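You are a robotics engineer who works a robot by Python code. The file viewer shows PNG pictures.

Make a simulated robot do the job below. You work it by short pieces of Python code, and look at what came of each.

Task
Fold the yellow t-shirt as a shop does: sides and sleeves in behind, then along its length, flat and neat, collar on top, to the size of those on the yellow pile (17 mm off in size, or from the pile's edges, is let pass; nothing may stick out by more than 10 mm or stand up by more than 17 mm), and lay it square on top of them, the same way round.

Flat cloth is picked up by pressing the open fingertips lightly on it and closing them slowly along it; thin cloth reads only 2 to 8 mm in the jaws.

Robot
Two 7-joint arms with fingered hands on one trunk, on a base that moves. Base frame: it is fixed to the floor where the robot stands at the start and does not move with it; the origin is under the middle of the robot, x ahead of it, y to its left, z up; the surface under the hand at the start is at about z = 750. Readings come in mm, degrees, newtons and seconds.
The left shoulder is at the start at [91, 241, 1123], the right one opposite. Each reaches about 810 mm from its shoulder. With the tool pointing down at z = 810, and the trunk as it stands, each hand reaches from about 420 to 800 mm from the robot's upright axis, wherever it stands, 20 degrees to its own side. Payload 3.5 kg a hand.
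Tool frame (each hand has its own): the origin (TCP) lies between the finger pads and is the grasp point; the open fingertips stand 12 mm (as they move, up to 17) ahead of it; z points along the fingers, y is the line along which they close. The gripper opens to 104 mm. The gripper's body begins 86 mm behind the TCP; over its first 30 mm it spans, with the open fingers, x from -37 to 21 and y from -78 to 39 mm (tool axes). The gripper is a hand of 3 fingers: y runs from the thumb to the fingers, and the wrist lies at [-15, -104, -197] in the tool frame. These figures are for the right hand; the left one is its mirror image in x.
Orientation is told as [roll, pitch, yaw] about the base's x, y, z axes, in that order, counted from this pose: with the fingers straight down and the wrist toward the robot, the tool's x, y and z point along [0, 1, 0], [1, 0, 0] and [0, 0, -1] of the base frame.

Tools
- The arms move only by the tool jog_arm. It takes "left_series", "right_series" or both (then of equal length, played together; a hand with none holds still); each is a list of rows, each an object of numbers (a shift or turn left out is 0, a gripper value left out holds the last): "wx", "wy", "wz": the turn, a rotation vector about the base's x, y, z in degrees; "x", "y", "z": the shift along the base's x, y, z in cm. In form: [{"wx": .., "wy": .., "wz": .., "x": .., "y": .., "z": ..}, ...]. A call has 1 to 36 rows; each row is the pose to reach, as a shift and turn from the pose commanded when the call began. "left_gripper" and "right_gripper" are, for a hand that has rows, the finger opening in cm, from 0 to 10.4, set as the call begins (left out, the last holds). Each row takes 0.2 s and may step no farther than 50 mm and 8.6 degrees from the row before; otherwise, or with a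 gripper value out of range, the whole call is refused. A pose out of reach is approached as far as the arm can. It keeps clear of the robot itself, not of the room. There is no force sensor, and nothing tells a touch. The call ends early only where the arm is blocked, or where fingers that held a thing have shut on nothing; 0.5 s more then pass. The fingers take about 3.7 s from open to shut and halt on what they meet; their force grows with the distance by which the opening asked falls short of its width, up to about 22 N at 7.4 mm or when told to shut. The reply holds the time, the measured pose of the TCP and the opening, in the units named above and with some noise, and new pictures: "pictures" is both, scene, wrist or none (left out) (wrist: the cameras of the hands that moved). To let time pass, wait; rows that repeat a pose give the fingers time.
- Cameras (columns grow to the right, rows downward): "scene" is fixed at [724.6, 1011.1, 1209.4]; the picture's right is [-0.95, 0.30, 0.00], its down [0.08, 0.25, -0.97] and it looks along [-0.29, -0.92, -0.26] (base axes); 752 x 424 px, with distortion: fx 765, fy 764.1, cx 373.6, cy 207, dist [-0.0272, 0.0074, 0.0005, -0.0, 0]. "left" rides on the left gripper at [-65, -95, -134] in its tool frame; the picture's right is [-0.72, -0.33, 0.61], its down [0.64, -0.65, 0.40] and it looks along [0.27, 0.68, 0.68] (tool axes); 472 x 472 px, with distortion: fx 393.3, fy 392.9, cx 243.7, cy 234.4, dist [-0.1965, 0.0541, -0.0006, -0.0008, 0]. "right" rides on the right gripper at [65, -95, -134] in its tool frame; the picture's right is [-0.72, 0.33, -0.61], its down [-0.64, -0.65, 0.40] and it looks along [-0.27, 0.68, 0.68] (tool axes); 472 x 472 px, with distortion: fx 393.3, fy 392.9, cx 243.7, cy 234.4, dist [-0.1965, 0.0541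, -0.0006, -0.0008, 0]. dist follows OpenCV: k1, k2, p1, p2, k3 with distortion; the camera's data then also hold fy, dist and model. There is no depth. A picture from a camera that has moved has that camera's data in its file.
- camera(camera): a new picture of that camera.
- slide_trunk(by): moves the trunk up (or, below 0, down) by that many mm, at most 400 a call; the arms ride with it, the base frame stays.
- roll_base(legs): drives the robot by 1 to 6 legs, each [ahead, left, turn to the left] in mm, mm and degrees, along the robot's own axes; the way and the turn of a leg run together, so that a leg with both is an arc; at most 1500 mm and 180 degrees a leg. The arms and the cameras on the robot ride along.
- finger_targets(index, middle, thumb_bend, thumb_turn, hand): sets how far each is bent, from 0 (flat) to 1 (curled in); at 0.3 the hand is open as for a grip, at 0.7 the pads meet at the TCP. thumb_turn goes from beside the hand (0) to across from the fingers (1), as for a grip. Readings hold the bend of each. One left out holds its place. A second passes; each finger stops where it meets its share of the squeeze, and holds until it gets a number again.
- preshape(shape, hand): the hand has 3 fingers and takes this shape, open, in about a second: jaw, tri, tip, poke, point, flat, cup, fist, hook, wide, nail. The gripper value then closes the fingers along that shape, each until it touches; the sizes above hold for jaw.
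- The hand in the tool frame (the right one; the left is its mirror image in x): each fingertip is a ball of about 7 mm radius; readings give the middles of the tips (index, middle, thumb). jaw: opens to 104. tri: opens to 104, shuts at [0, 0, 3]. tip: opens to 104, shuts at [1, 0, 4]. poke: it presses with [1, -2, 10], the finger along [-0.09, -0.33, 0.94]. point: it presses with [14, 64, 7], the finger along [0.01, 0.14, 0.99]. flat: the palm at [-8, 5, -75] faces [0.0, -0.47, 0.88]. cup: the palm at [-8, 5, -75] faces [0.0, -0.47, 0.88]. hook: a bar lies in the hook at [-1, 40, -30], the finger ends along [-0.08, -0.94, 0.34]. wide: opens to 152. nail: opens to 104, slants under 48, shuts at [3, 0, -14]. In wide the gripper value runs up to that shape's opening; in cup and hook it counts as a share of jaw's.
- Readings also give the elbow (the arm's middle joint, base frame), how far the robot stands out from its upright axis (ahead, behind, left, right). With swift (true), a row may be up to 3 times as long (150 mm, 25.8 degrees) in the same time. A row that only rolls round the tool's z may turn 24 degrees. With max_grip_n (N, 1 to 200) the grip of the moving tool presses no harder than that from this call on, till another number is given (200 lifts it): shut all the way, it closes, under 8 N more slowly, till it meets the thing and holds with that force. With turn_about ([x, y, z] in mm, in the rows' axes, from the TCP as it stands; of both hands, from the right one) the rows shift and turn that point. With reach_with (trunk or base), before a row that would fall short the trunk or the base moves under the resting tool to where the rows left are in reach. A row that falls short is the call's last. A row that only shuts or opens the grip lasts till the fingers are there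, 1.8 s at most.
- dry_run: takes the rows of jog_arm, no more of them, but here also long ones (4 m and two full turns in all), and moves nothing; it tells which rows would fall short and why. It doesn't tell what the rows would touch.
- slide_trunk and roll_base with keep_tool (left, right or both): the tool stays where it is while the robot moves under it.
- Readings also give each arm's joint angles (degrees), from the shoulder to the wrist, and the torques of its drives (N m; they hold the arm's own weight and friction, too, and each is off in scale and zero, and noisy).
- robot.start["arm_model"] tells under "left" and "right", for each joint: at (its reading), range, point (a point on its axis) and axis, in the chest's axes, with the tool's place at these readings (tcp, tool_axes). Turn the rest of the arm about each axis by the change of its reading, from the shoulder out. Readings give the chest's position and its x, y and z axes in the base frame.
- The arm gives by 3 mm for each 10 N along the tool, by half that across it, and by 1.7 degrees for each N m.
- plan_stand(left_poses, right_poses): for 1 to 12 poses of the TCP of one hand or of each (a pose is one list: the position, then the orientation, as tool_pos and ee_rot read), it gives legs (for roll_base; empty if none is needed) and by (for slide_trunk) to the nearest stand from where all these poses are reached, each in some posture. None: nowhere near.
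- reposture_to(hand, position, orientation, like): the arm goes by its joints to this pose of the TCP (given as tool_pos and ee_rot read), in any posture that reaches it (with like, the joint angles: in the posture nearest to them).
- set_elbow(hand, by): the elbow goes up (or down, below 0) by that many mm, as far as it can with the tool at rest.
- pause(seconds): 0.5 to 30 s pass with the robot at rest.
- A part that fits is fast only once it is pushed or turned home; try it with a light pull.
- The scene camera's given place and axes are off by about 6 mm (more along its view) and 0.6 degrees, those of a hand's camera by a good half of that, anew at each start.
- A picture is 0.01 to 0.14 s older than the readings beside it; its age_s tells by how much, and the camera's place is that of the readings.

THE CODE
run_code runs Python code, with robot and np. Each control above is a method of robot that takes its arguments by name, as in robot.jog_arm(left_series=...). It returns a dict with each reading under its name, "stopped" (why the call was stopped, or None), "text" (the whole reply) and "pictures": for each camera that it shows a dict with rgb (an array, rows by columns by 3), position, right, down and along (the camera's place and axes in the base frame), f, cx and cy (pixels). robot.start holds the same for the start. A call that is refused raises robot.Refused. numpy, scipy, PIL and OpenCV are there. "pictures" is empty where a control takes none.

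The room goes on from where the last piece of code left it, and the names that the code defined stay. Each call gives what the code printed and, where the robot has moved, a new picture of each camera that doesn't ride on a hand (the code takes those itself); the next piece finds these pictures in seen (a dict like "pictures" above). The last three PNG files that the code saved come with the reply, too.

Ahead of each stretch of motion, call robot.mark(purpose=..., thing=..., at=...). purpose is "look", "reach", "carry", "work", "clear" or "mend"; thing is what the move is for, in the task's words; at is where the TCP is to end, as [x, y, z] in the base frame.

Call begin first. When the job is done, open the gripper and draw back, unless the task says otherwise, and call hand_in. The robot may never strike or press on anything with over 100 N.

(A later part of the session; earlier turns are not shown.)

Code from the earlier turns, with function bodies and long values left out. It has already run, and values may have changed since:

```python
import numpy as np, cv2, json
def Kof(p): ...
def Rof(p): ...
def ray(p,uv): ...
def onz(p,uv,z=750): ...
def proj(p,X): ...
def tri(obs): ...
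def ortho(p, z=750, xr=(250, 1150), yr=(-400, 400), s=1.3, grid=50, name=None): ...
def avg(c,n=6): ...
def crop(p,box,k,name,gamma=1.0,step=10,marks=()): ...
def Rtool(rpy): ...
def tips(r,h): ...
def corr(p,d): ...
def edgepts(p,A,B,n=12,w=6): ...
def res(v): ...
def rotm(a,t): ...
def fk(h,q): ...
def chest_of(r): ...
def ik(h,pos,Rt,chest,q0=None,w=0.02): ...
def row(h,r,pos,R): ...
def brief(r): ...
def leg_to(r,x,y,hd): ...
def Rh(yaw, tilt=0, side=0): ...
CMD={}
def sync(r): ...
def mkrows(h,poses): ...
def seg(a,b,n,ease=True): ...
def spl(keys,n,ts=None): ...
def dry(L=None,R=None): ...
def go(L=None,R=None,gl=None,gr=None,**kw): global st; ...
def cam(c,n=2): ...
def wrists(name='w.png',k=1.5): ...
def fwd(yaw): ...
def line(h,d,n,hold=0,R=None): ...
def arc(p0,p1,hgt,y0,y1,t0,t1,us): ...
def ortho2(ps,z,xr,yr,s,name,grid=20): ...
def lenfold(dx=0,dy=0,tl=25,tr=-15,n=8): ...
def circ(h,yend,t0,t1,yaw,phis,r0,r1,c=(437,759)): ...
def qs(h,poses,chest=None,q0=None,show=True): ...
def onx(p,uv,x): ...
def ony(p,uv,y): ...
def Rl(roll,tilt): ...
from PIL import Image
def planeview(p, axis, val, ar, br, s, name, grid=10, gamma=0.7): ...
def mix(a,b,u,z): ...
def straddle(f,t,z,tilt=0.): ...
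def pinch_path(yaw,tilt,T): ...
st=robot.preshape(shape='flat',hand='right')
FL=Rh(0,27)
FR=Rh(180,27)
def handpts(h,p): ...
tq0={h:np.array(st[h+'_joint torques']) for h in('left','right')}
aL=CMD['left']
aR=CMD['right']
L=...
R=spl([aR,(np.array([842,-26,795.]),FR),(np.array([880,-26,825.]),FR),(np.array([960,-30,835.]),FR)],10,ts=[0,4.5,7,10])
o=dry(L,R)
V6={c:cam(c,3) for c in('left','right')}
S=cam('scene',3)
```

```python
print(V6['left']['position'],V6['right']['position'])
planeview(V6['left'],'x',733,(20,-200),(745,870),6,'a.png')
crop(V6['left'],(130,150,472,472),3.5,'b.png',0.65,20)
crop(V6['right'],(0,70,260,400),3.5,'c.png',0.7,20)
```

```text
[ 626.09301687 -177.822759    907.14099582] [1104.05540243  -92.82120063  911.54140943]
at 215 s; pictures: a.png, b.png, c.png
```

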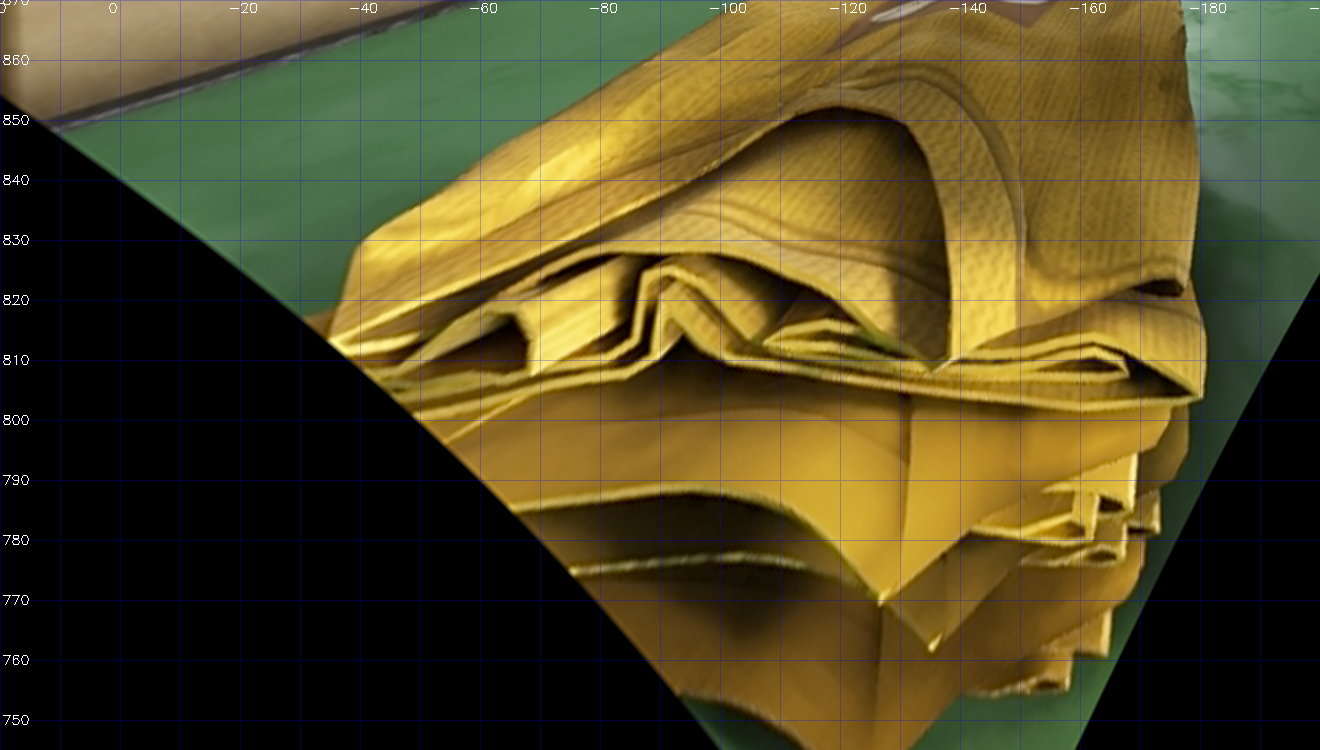

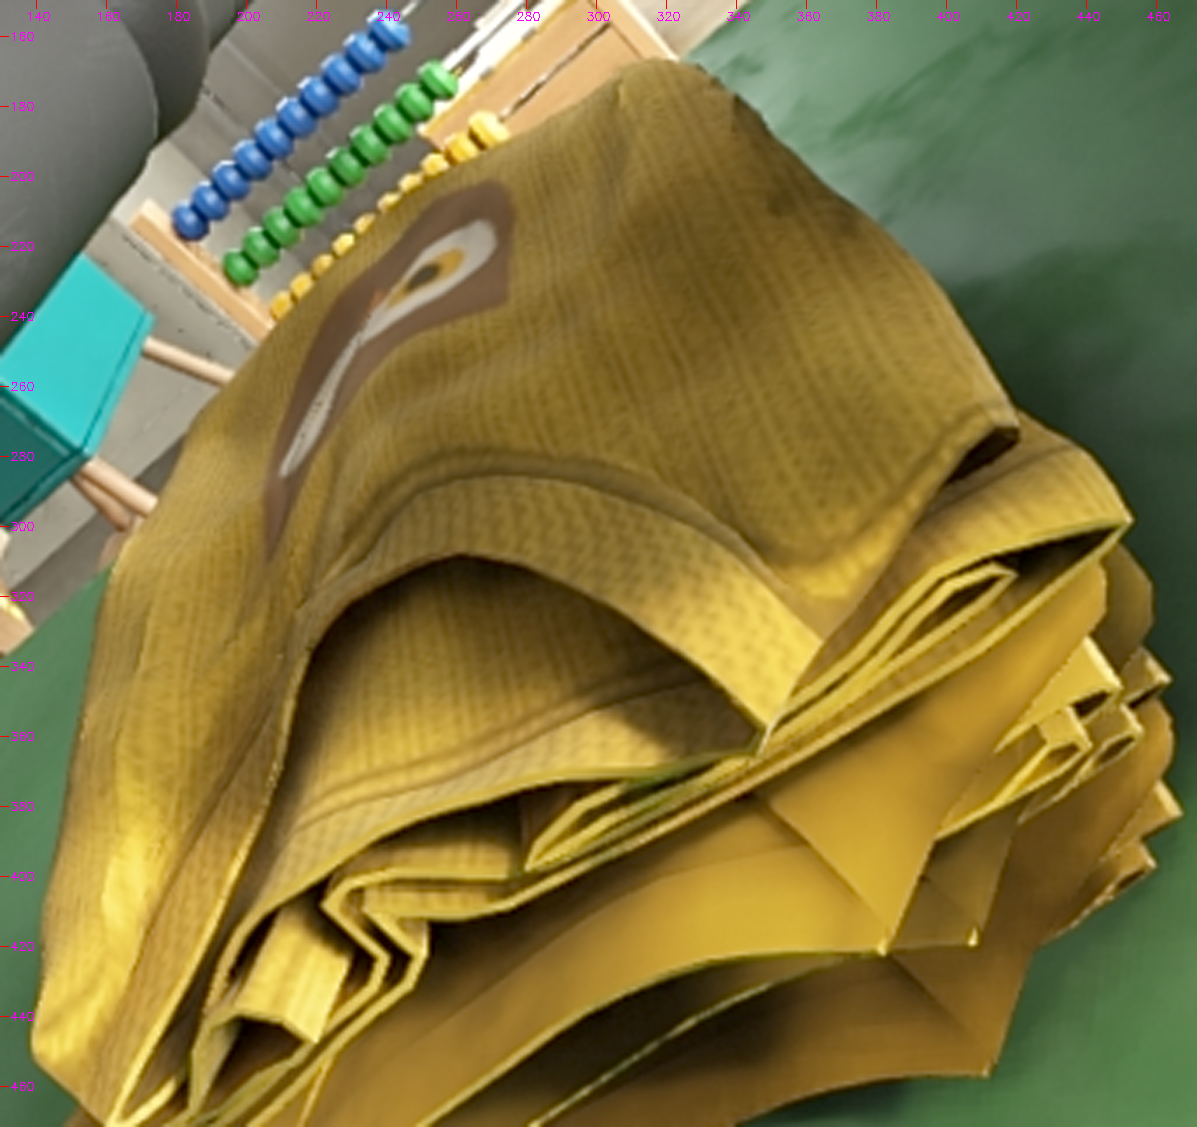

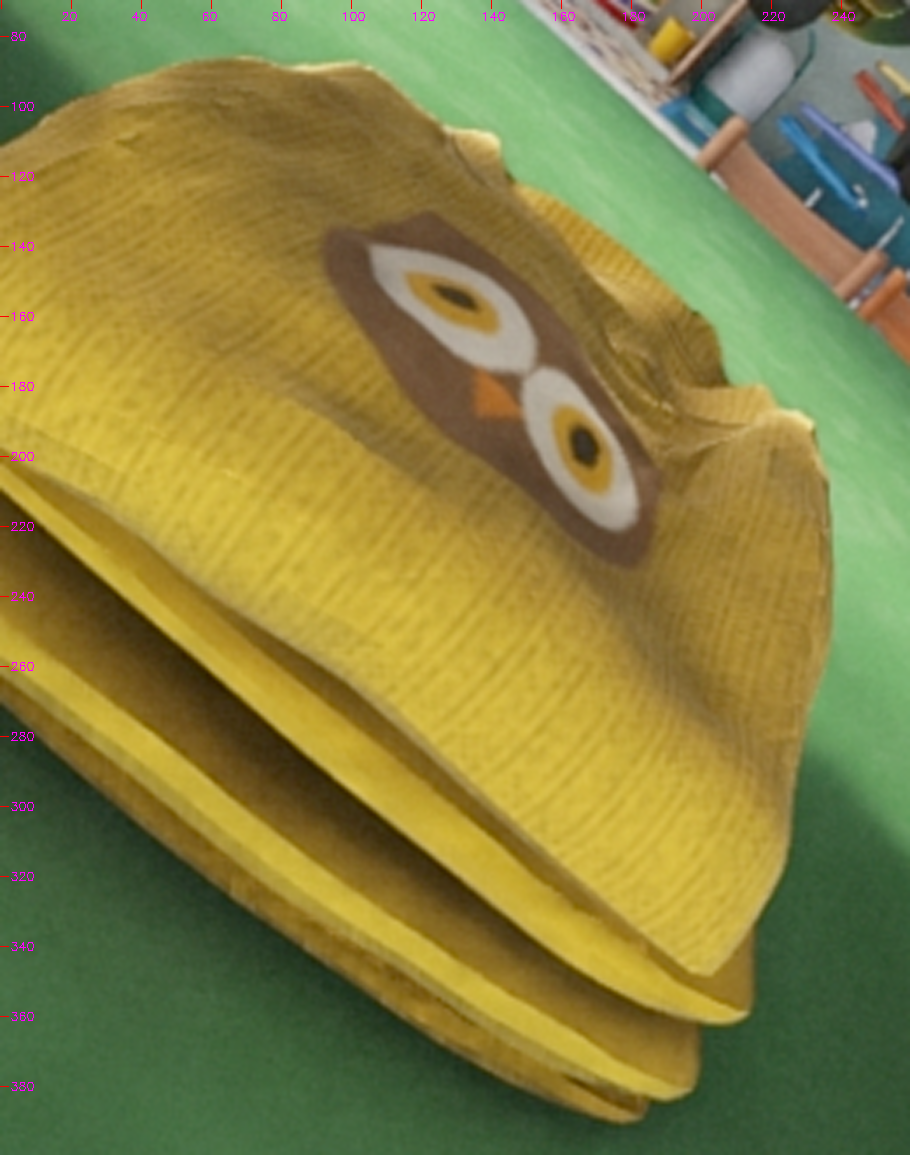

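```python
Lc,Rc=V6['left'],V6['right']
def sp(x,z,y=0): return proj(S,np.array([x,y,z]))
def show(n,*obs):
    X,e=tri(list(obs)); print(n,X.round(1),e)
show('near eye',(Lc,(251,228)),(Rc,(130,154)),(S,sp(859,862.5)))
show('far eye',(Rc,(167,197)),(S,sp(860.5,847)))
show('beak',(Rc,(136,188)),(S,sp(880,854.5)))
show('front collar',(Lc,(262,308)),(S,sp(787,853)))
show('near collar tip',(Lc,(348,366)),(Rc,(140,109)),(S,sp(728,863)))
show('near shoulder',(Lc,(420,273)),(Rc,(103,88)))
show('far collar tip',(Lc,(162,471)),(Rc,(229,190)),(S,sp(731,829)))
for z in (795,800,805,810): print(z,'far fold corner',onz(Rc,(202,348),z).round(0),'fold mid',onz(Rc,(100,266),z).round(0))
for z in (780,785,790): print(z,'pile top far corner',onz(Rc,(213,360),z).round(0),'mid',onz(Rc,(90,283),z).round(0))
for z in (765,770,775): print(z,'pile 2nd far corner',onz(Rc,(197,381),z).round(0))
for z in (810,815,820): print(z,'far silhouette R',[onz(Rc,uv,z).round(0)[:2].tolist() for uv in((223,318),(229,275),(237,240),(236,205))],'L',[onz(Lc,uv,z).round(0)[:2].tolist() for uv in((160,312),(152,360),(143,410),(139,450))])
planeview(Rc,'x',940,(-200,20),(745,860),6,'a.png')
```

```text
near eye [ 873.4 -109.9  826.3] [0.6, 2.3, 2.0]
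far eye [870.7 -76.3 820.7] [1.3, 1.3]
beak [894.7 -94.4 822.1] [1.0, 1.0]
front collar [ 794.  -104.5  815.8] [0.1, 0.1]
near collar tip [ 727.5 -140.6  815. ] [2.9, 2.7, 1.9]
near shoulder [ 744.9 -177.5  812.4] [0.7, 0.7]
far collar tip [732.7 -31.3 815.4] [4.8, 4.2, 2.1]
795 far fold corner [938. -14. 795.] fold mid [935. -83. 795.]
800 far fold corner [945. -18. 800.] fold mid [942. -84. 800.]
805 far fold corner [952. -21. 805.] fold mid [950. -84. 805.]
810 far fold corner [960. -24. 810.] fold mid [957. -84. 810.]
780 pile top far corner [920.   5. 780.] mid [931. -81. 780.]
785 pile top far corner [927.   1. 785.] mid [938. -82. 785.]
790 pile top far corner [934.  -2. 790.] mid [944. -82. 790.]
765 pile 2nd far corner [927.   6. 765.]
770 pile 2nd far corner [933.   3. 770.]
775 pile 2nd far corner [939.  -1. 775.]
810 far silhouette R [[925.0, -14.0], [874.0, -12.0], [809.0, -7.0], [730.0, -11.0]] L [[915.0, 17.0], [844.0, 7.0], [793.0, 1.0], [760.0, -5.0]]
815 far silhouette R [[934.0, -18.0], [886.0, -16.0], [824.0, -11.0], [748.0, -15.0]] L [[900.0, 7.0], [833.0, -2.0], [785.0, -8.0], [754.0, -14.0]]
820 far silhouette R [[942.0, -21.0], [897.0, -20.0], [838.0, -15.0], [767.0, -19.0]] L [[886.0, -3.0], [822.0, -12.0], [776.0, -17.0], [747.0, -23.0]]
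at 215 s; pictures: a.png
```

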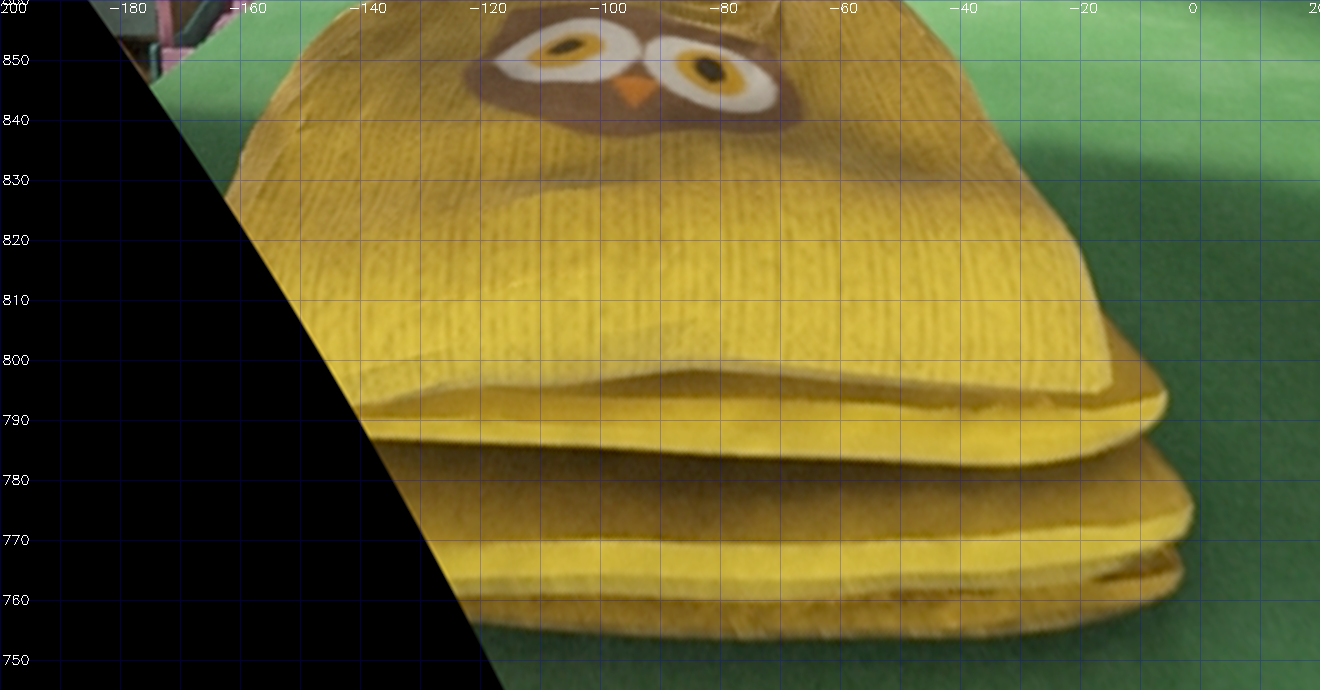

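```python
aL=CMD['left']; aR=CMD['right']
GL=Rh(0,33); GR=Rh(180,30)
pL=(np.array([694,-79,733.]),GL); pR=(np.array([900,-92,736.]),GR)
L=spl([aL,(np.array([705,-86,800.]),Rh(0,31)),(pL[0]+[0,-1,30],GL),pL],12,ts=[0,4,7,12]); L+= [L[-1]]*3
R=spl([aR,(np.array([912,-80,802.]),Rh(180,29)),(pR[0]+[0,-1,30],GR),pR],12,ts=[0,4,7,12]); R+= [R[-1]]*3
print([round(float(np.min(np.linalg.norm(handpts('left',l)[:,None]-handpts('right',r)[None],axis=-1)))) for l,r in zip(L,R)])
print(handpts('left',L[-1]).round(),handpts('right',R[-1]).round())
o=dry(L,R)
```

```text
[59, 50, 45, 41, 41, 44, 45, 45, 46, 46, 45, 45, 45, 45, 45]
[[ 762.  -90.  805.]
 [ 773.  -69.  807.]
 [ 716. -123.  802.]
 [ 714.  -79.  812.]
 [ 652.  -71.  807.]
 [ 588.  -71.  795.]
 [ 541. -144.  794.]] [[ 828. -103.  804.]
 [ 817.  -82.  806.]
 [ 875. -136.  804.]
 [ 876.  -92.  814.]
 [ 938.  -84.  812.]
 [1003.  -84.  804.]
 [1049. -157.  805.]]
every row is in reach
left fingertips at the last pose, as now bent (base frame): [[762.0, -91.0, 807.0], [772.0, -68.0, 807.0], [715.0, -119.0, 803.0]]
right fingertips at the last pose, as now bent (base frame): [[829.0, -104.0, 805.0], [818.0, -81.0, 805.0], [874.0, -133.0, 805.0]]
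at 215 s; pictures: scene
```

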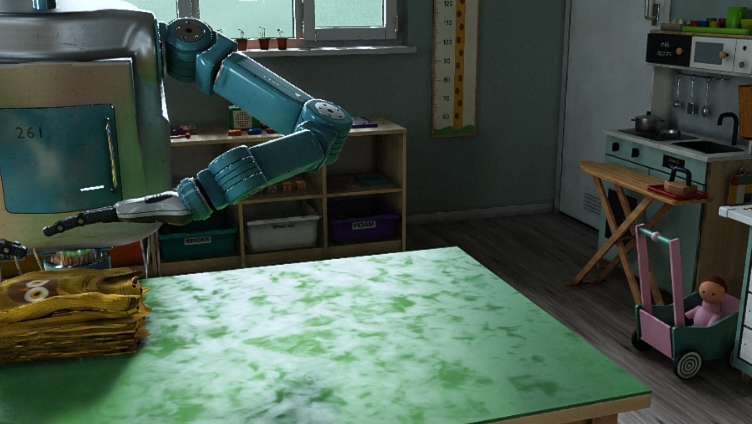

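```python
robot.mark(purpose='work',thing='yellow t-shirt',at=[694,-79,733])
go(L,R)
V=wrists()
S=cam('scene',3); crop(S,(0,200,260,400),5,'s.png',0.7,20)
```

```text
t 218.9; stopped None; left_tool_pos [694.2, -79.9, 733.2]; left_ee_rot [-0.2, -32.9, 0.1]; left_opening 96.0; right_tool_pos [900.3, -91.9, 736.9]; right_ee_rot [0.0, -30.0, -180.0]; right_opening 96.0; robot x, y, heading [860.2, -565.6, 90.8]; chest position [856.0, -495.7, 1128.6]; 
  left err [ 0.2 -0.9  0.2] tips [[761.1, -91.3, 805.2], [771.7, -68.6, 807.4], [716.7, -119.6, 803.5]] tool [[-11.6, 95.3, -24.1], [11.1, 105.4, -20.2], [-39.9, 57.0, -46.7]] q [49.3, 40.0, -55.3, 66.9, 131.4, -66.8, -100.8]
  right err [0.3 0.1 0.9] tips [[828.6, -102.9, 806.8], [819.0, -81.7, 806.9], [875.0, -132.0, 806.0]] tool [[11.0, 97.1, -24.7], [-10.2, 105.4, -20.0], [40.1, 56.5, -47.2]] q [64.2, 38.5, -85.3, 81.0, -36.3, 39.1, 82.4]
at 219 s; pictures: scene, w.png, s.png
```

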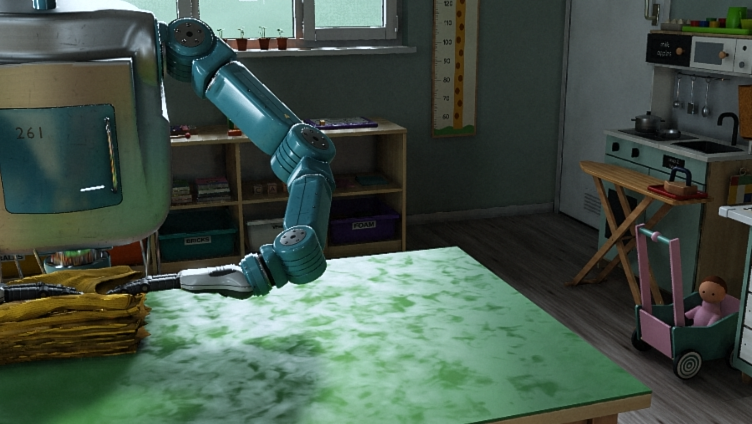

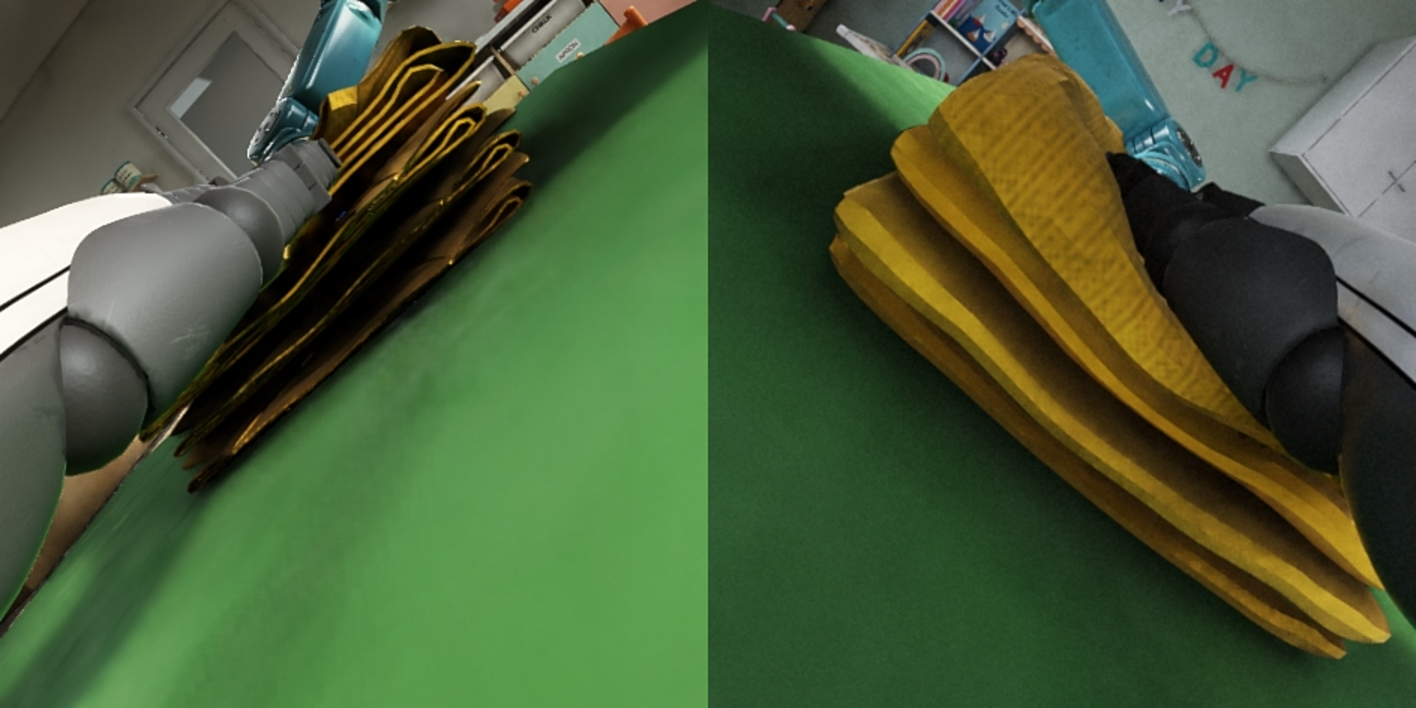

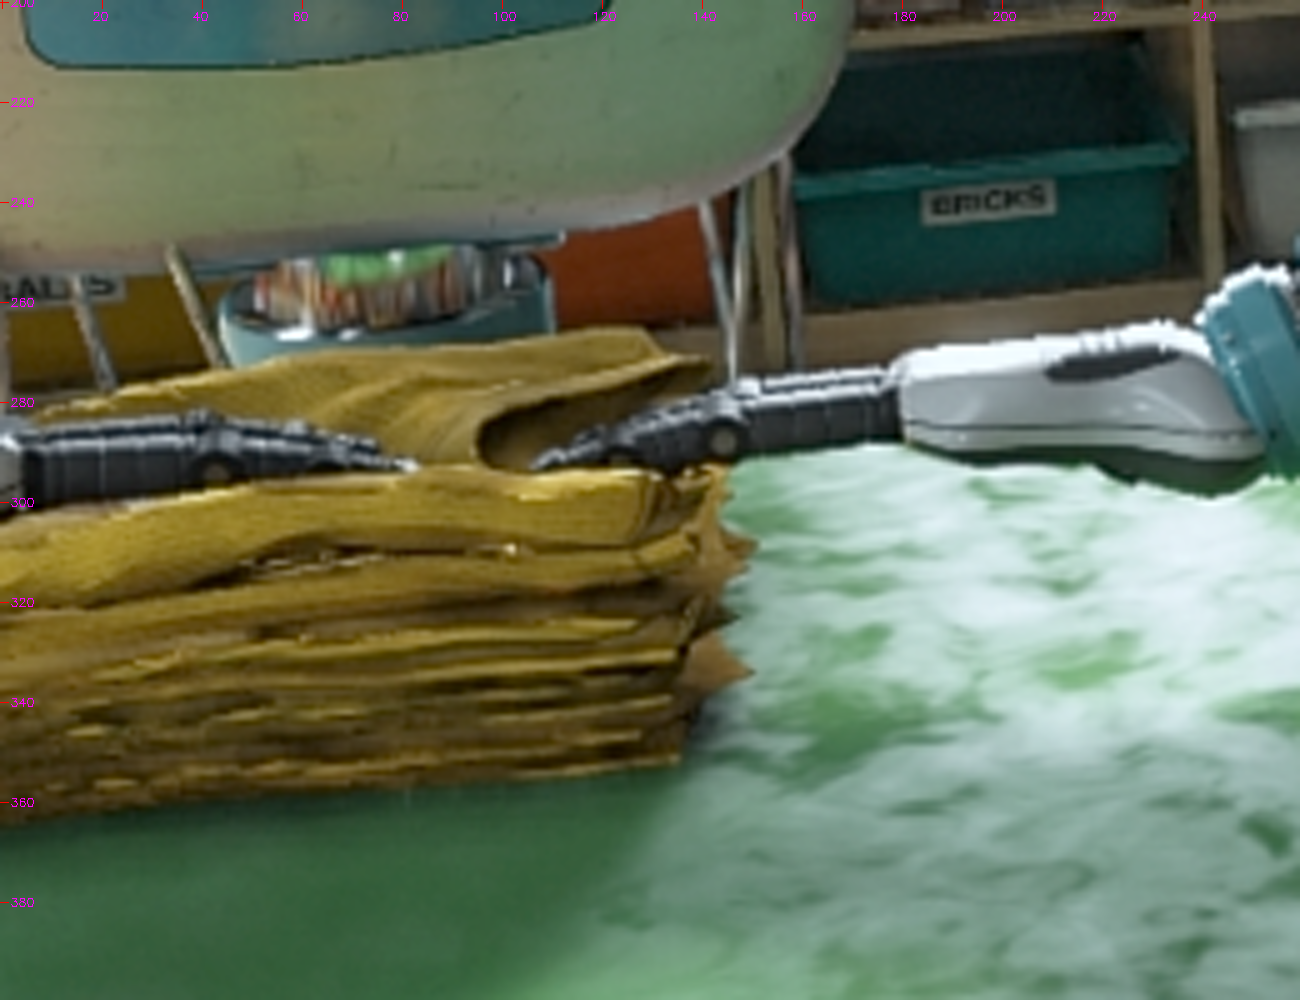

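```python
aL=CMD['left']; aR=CMD['right']
GR=Rh(180,33)
qL=(np.array([741,-28,732.]),GL); qR=(np.array([944,-28,731.]),GR)
L=spl([aL,(np.array([696,-78,766.]),GL),(np.array([722,-60,780.]),GL),(np.array([740,-43,759.]),GL),(np.array([741,-32,740.]),GL),qL],15,ts=[0,3,5.5,8.5,12.5,15]); L+=[L[-1]]*3
R=spl([aR,(np.array([902,-90,768.]),Rh(180,31)),(np.array([926,-64,780.]),GR),(np.array([943,-44,757.]),GR),(np.array([944,-32,738.]),GR),qR],15,ts=[0,3,5.5,8.5,12.5,15]); R+=[R[-1]]*3
print([round(float(np.min(np.linalg.norm(handpts('left',l)[:,None]-handpts('right',r)[None],axis=-1)))) for l,r in zip(L,R)])
o=dry(L,R)
if 'every row' in o['text']:
    robot.mark(purpose='work',thing='yellow t-shirt',at=[741,-28,732])
    go(L,R)
V=wrists()
S=cam('scene',3); crop(S,(0,200,260,400),5,'s.png',0.7,20)
```

```text
[46, 46, 46, 46, 46, 45, 45, 44, 44, 44, 44, 44, 44, 44, 44, 44, 44, 44]
every row is in reach
left fingertips at the last pose, as now bent (base frame): [[808.0, -40.0, 804.0], [819.0, -17.0, 806.0], [762.0, -68.0, 802.0]]
right fingertips at the last pose, as now bent (base frame): [[877.0, -39.0, 805.0], [866.0, -18.0, 805.0], [922.0, -68.0, 801.0]]
t 223.1; stopped None; left_tool_pos [741.1, -29.2, 732.6]; left_ee_rot [-0.2, -33.0, 0.1]; left_opening 96.0; right_tool_pos [944.7, -28.3, 731.9]; right_ee_rot [-0.1, -33.1, -179.9]; right_opening 96.0; robot x, y, heading [860.2, -565.6, 90.8]; chest position [856.0, -495.8, 1128.2]; 
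  left err [ 0.1 -1.2  0.6] tips [[807.7, -41.7, 806.0], [820.4, -18.5, 807.2], [763.5, -68.9, 802.9]] tool [[-12.7, 95.8, -25.3], [10.5, 107.1, -19.4], [-39.9, 57.0, -46.7]] q [57.3, 27.1, -57.0, 50.1, 129.0, -69.4, -101.7]
  right err [ 0.7 -0.3  0.9] tips [[877.4, -41.0, 804.2], [866.7, -18.1, 806.9], [923.7, -69.1, 802.0]] tool [[12.5, 95.9, -23.8], [-10.4, 106.3, -20.2], [40.7, 55.9, -47.3]] q [64.9, 31.2, -79.2, 54.7, -30.3, 58.9, 72.3]
at 224 s; pictures: scene, w.png, s.png
```

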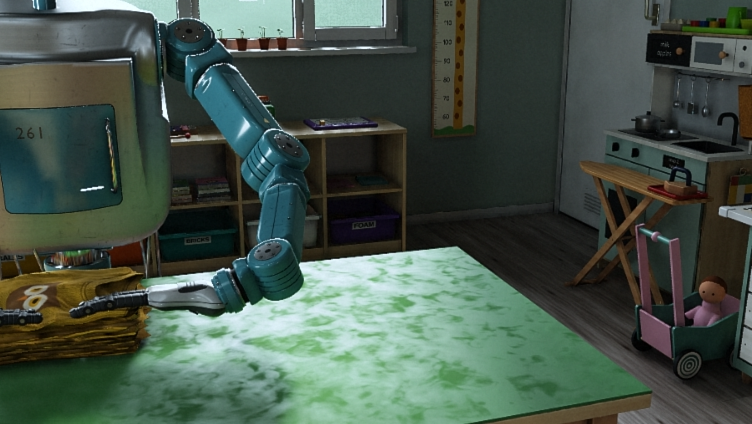

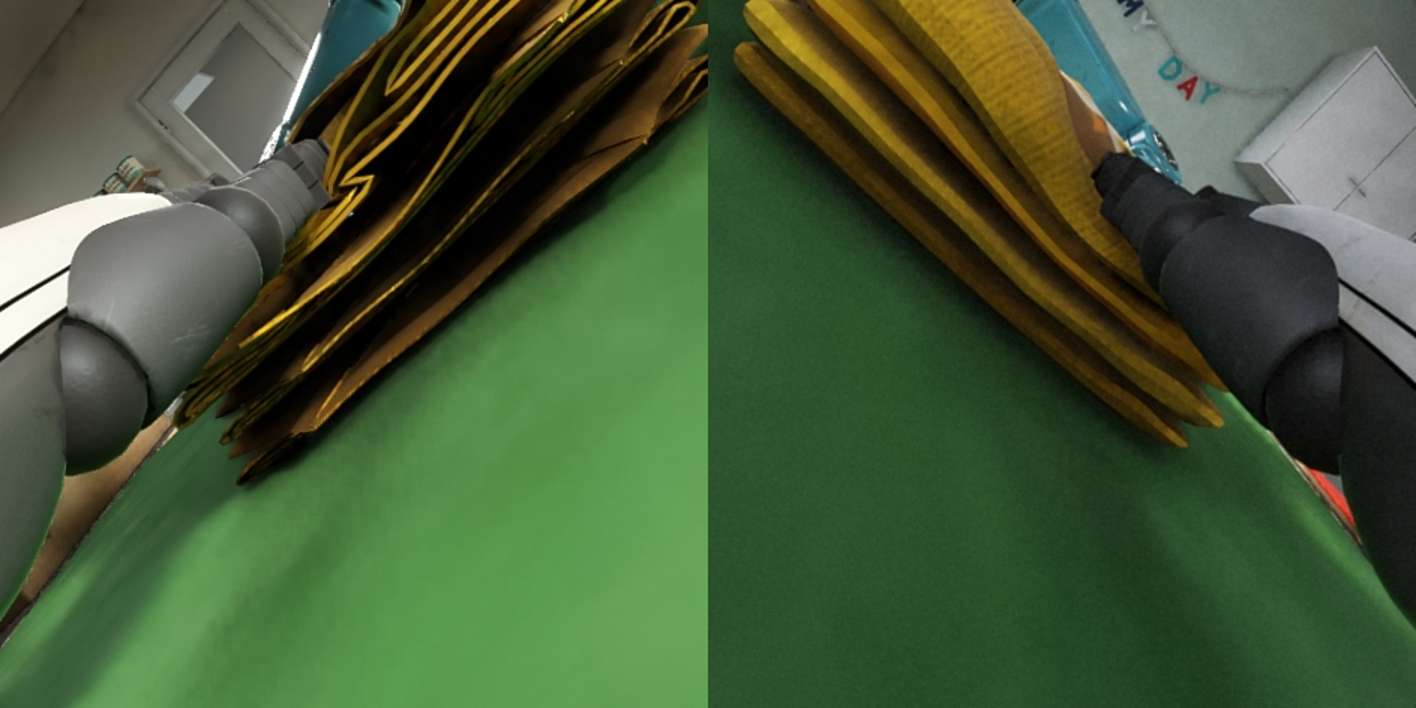

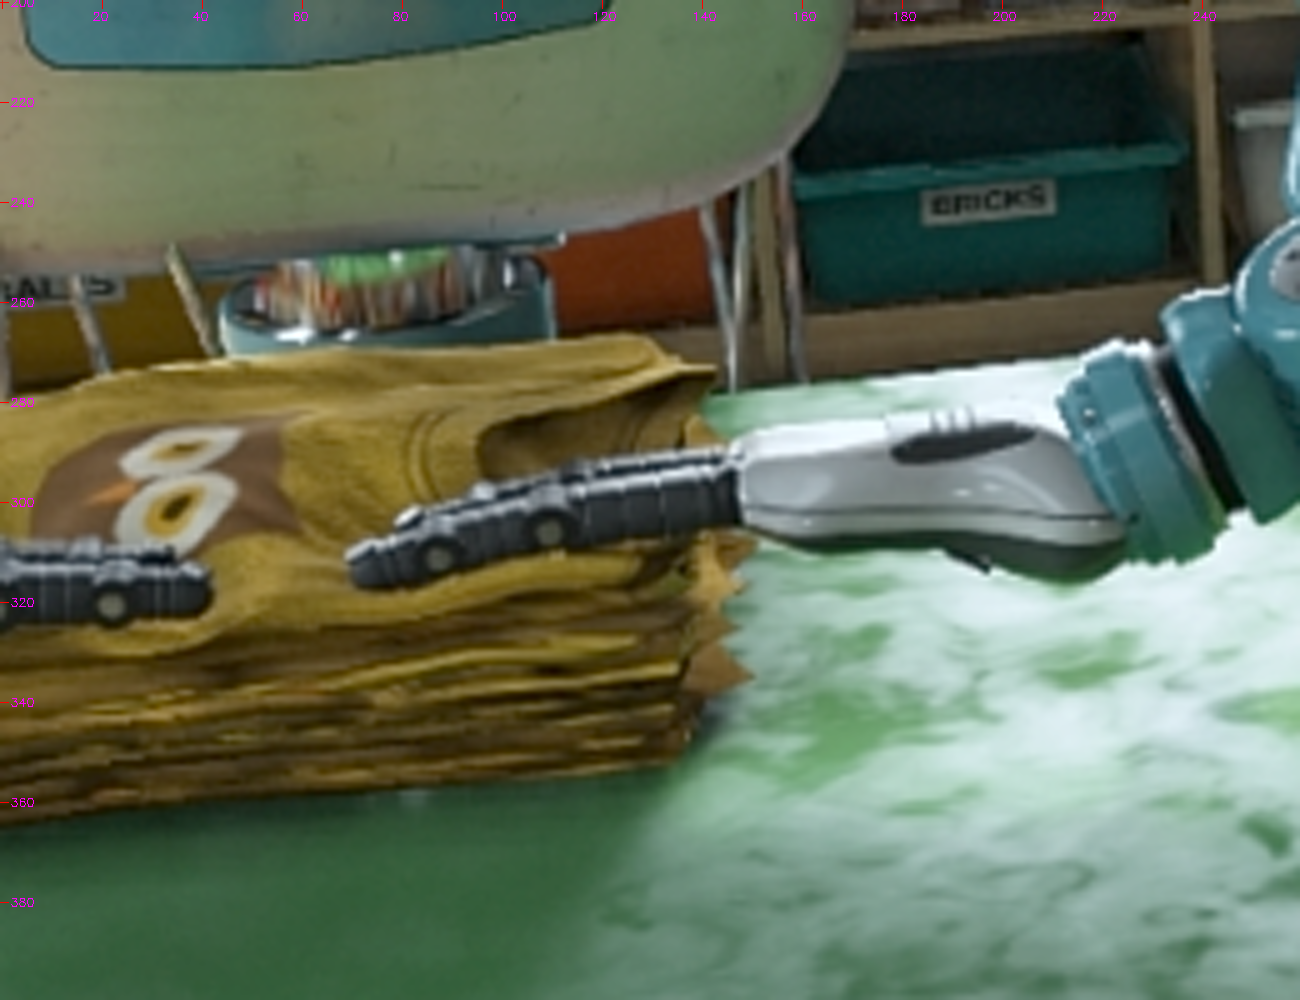

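```python
aL=CMD['left']; aR=CMD['right']
robot.mark(purpose='clear',thing='yellow t-shirt',at=[735,-105,925])
L=seg(aL,(aL[0]+np.array([-3,0,36]),GL),4); R=seg(aR,(aR[0]+np.array([3,0,36]),GR),4)
go(L,R)
V7={c:cam(c,3) for c in('left','right')}
aL=CMD['left']; aR=CMD['right']
L=spl([aL,(np.array([730,-55,840.]),Rh(0,22)),(np.array([735,-108,925.]),Rh(0,4))],10)
R=spl([aR,(np.array([955,-12,840.]),Rh(186,20)),(np.array([968,28,930.]),Rh(197,0))],10)
o=dry(L,R)
if 'every row' in o['text']: go(L,R)
V8={c:cam(c,4) for c in('left','right')}
Image.fromarray(np.hstack([V8['left']['rgb'],V8['right']['rgb']]).astype(np.uint8)).resize((1416,708),Image.BICUBIC).save('w.png')
S=cam('scene',4); planeview(S,'y',0,(920,700),(740,890),6,'s.png')
ortho2([V8['left'],V8['right']],812,(700,980),(-200,40),3.0,'a.png')
print(V8['left']['position'],V8['right']['position'],V7['left']['position'],V7['right']['position'])
```

```text
t 225.5; stopped None; left_tool_pos [737.6, -28.6, 768.0]; left_ee_rot [-0.2, -32.8, 0.1]; left_opening 0.0; right_tool_pos [947.6, -27.8, 766.5]; right_ee_rot [0.0, -32.9, 180.0]; right_opening 0.0; robot x, y, heading [860.2, -565.6, 90.8]; chest position [855.9, -495.4, 1128.1]; 
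  left err [-0.4 -0.6 -0. ] tips [[805.0, -40.5, 841.2], [816.0, -17.1, 842.0], [759.9, -70.1, 838.0]] tool [[-12.1, 96.3, -25.0], [11.3, 106.0, -19.8], [-41.7, 56.6, -46.7]] q [58.1, 31.4, -56.1, 59.2, 128.0, -67.8, -94.9]
  right err [ 0.6  0.2 -0.5] tips [[881.0, -39.2, 835.8], [869.3, -17.4, 841.2], [925.0, -67.1, 836.9]] tool [[11.4, 93.5, -22.0], [-10.4, 106.3, -20.2], [39.3, 57.2, -46.8]] q [67.8, 35.8, -79.8, 63.2, -31.1, 56.1, 77.8]
every row is in reach
left fingertips at the last pose, as now bent (base frame): [[830.0, -120.0, 956.0], [839.0, -97.0, 952.0], [788.0, -149.0, 976.0]]
right fingertips at the last pose, as now bent (base frame): [[882.0, -11.0, 952.0], [864.0, 8.0, 950.0], [925.0, -27.0, 977.0]]
t 228.2; stopped None; left_tool_pos [734.7, -108.4, 924.9]; left_ee_rot [-0.1, -3.9, 0.2]; left_opening 0.0; right_tool_pos [968.8, 27.6, 929.7]; right_ee_rot [0.1, -0.1, -163.1]; right_opening 0.0; robot x, y, heading [860.2, -565.6, 90.8]; chest position [856.0, -495.4, 1128.2]; 
  left err [-0.3 -0.4 -0.1] tips [[829.1, -120.1, 956.4], [839.1, -96.7, 951.8], [788.5, -148.0, 975.6]] tool [[-12.1, 96.3, -25.0], [11.3, 106.0, -19.8], [-39.9, 57.0, -46.9]] q [84.4, 48.4, -69.8, 108.4, 104.7, -66.3, -36.3]
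  right err [ 0.8 -0.4 -0.3] tips [[882.7, -10.4, 951.9], [864.1, 6.7, 950.1], [925.5, -26.5, 976.7]] tool [[11.4, 93.5, -22.0], [-10.4, 106.3, -20.2], [39.3, 57.2, -46.8]] q [103.4, 22.7, -94.1, 52.5, -50.0, 80.7, 100.1]
[ 636.13262827 -170.64080821 1045.67358354] [1076.20845148   -5.18500821 1063.74028638] [592.6335142  -90.29227878 825.65752171] [1098.43347271  -90.61535617  828.642362  ]
at 228 s; pictures: scene, w.png, s.png, a.png
```

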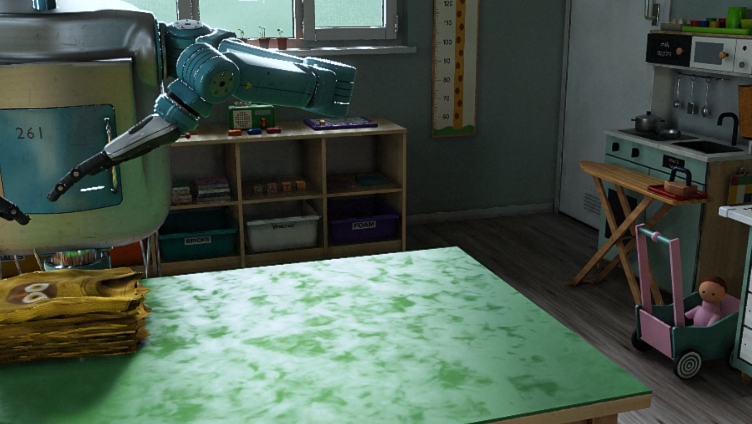

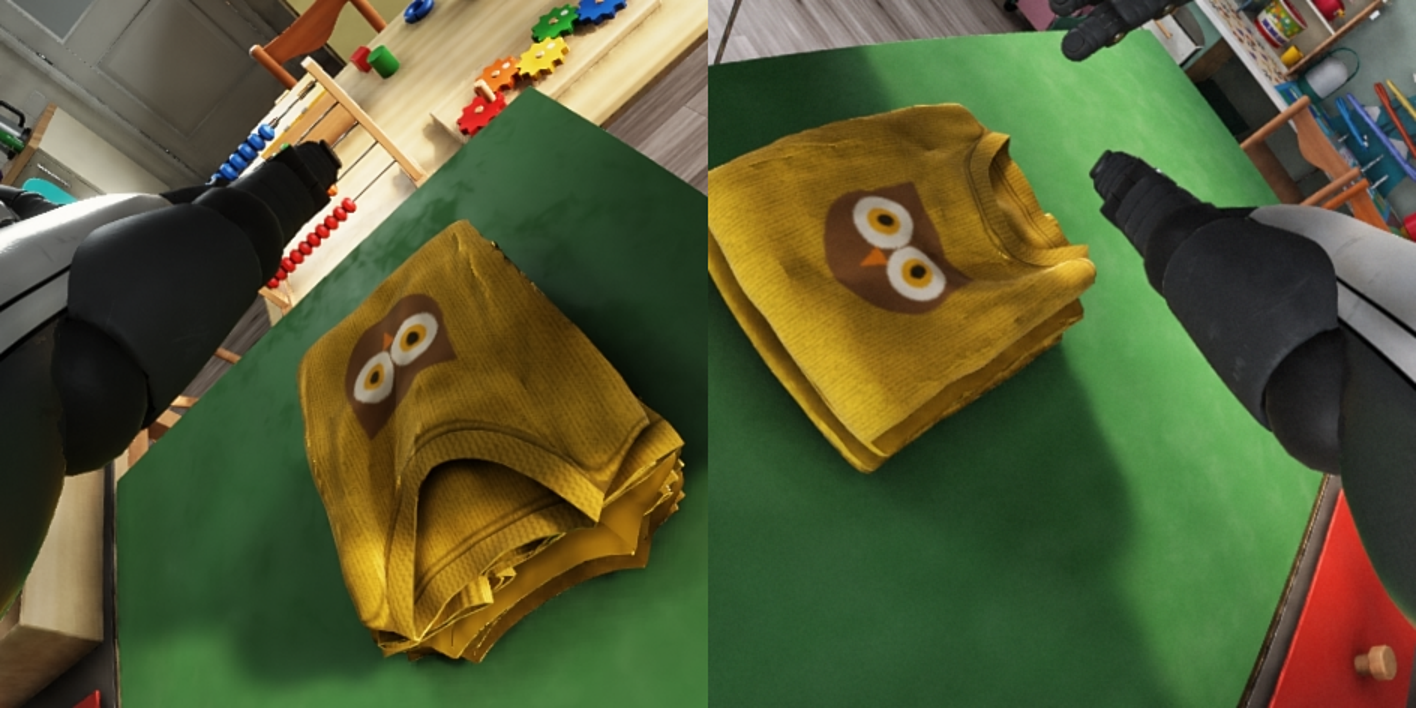

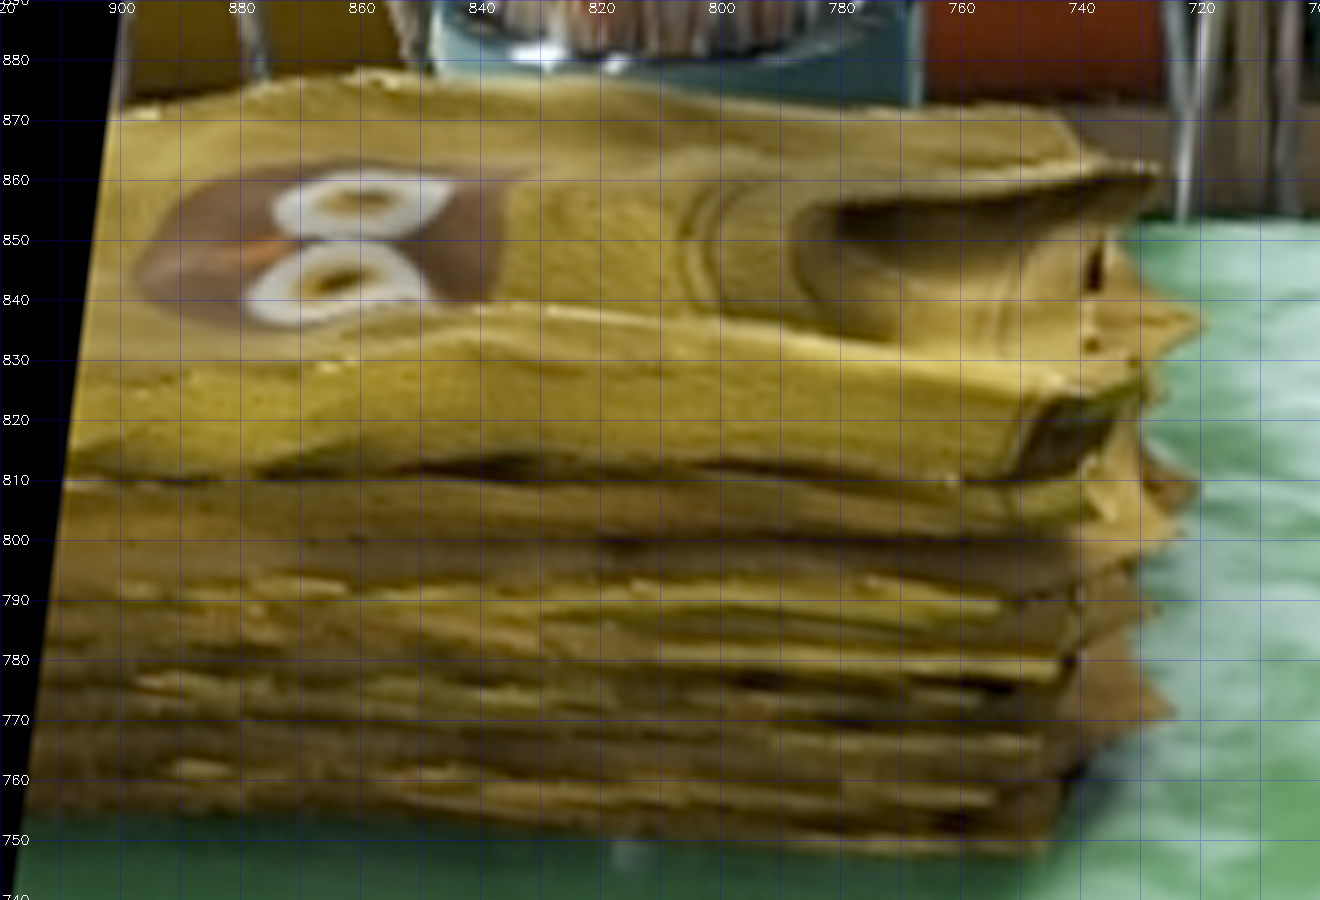

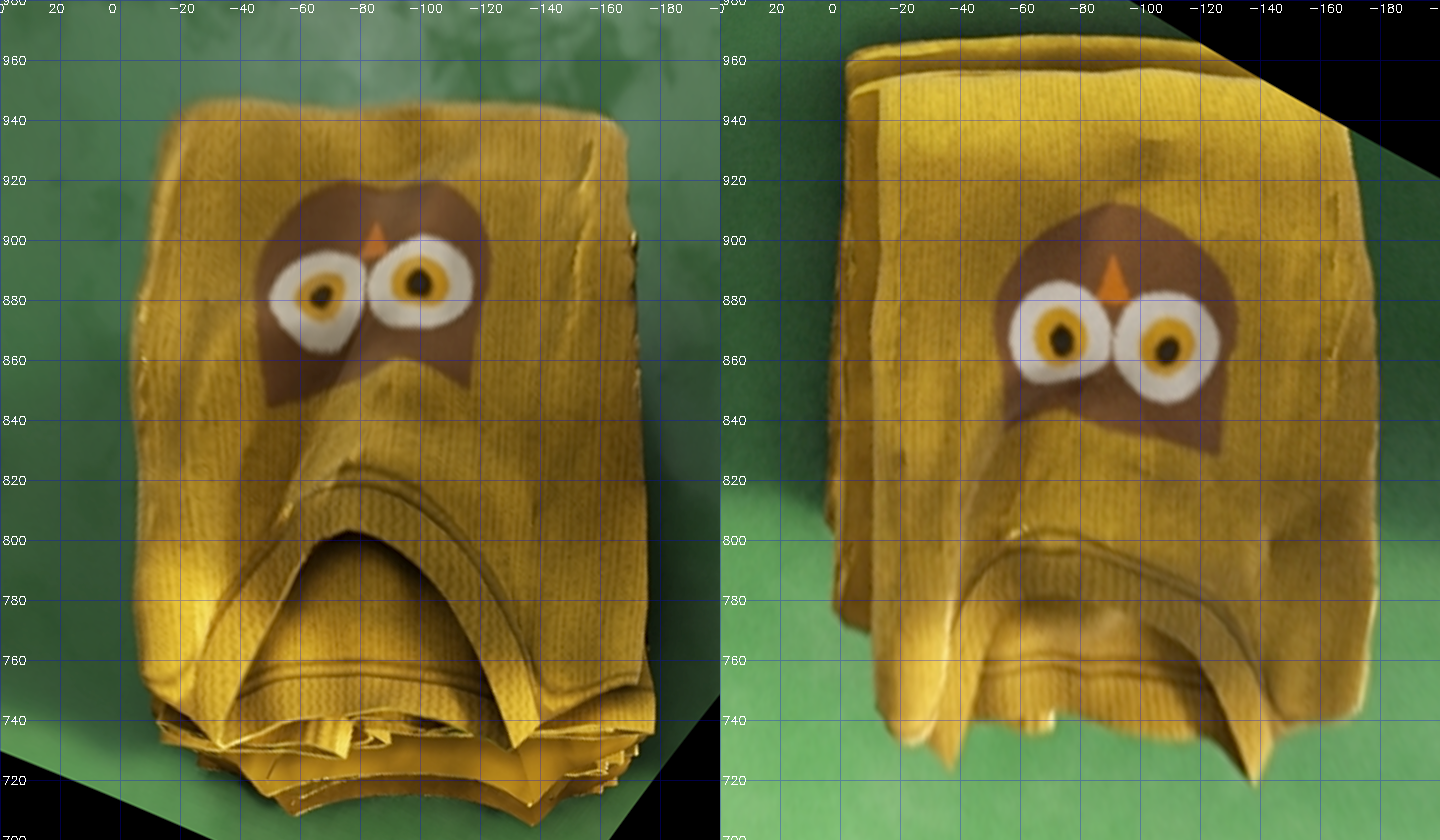

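```python
a=ortho(V8['right'],z=800,xr=(700,980),yr=(-50,20),s=5,grid=0); b=ortho(V8['left'],z=800,xr=(700,980),yr=(-200,-130),s=5,grid=0)
def ann(im,xr,yr,s):
    im=(255*(im/255.)**0.6).astype(np.uint8); ov=im.copy(); H,W=im.shape[:2]
    for y in range(yr[0],yr[1]+1,10): c=int(round((yr[1]-y)*s)); cv2.line(ov,(c,0),(c,H),(0,0,255),1)
    im=cv2.addWeighted(im,0.7,ov,0.3,0)
    for y in range(yr[0],yr[1]+1,10): cv2.putText(im,str(y),(int(round((yr[1]-y)*s))-14,12),0,0.4,(255,255,255),1)
    for x in range(xr[0],xr[1]+1,20): cv2.putText(im,str(x),(2,int(round((xr[1]-x)*s))+4),0,0.4,(255,255,255),1)
    return im
Image.fromarray(np.hstack([ann(a,(700,980),(-50,20),5),ann(b,(700,980),(-200,-130),5)])).save('a.png')
planeview(V7['left'],'x',735,(20,-200),(745,860),6,'b.png')
planeview(V7['right'],'x',938,(-200,20),(745,860),6,'c.png')
```

```text
at 228 s; pictures: a.png, b.png, c.png
```

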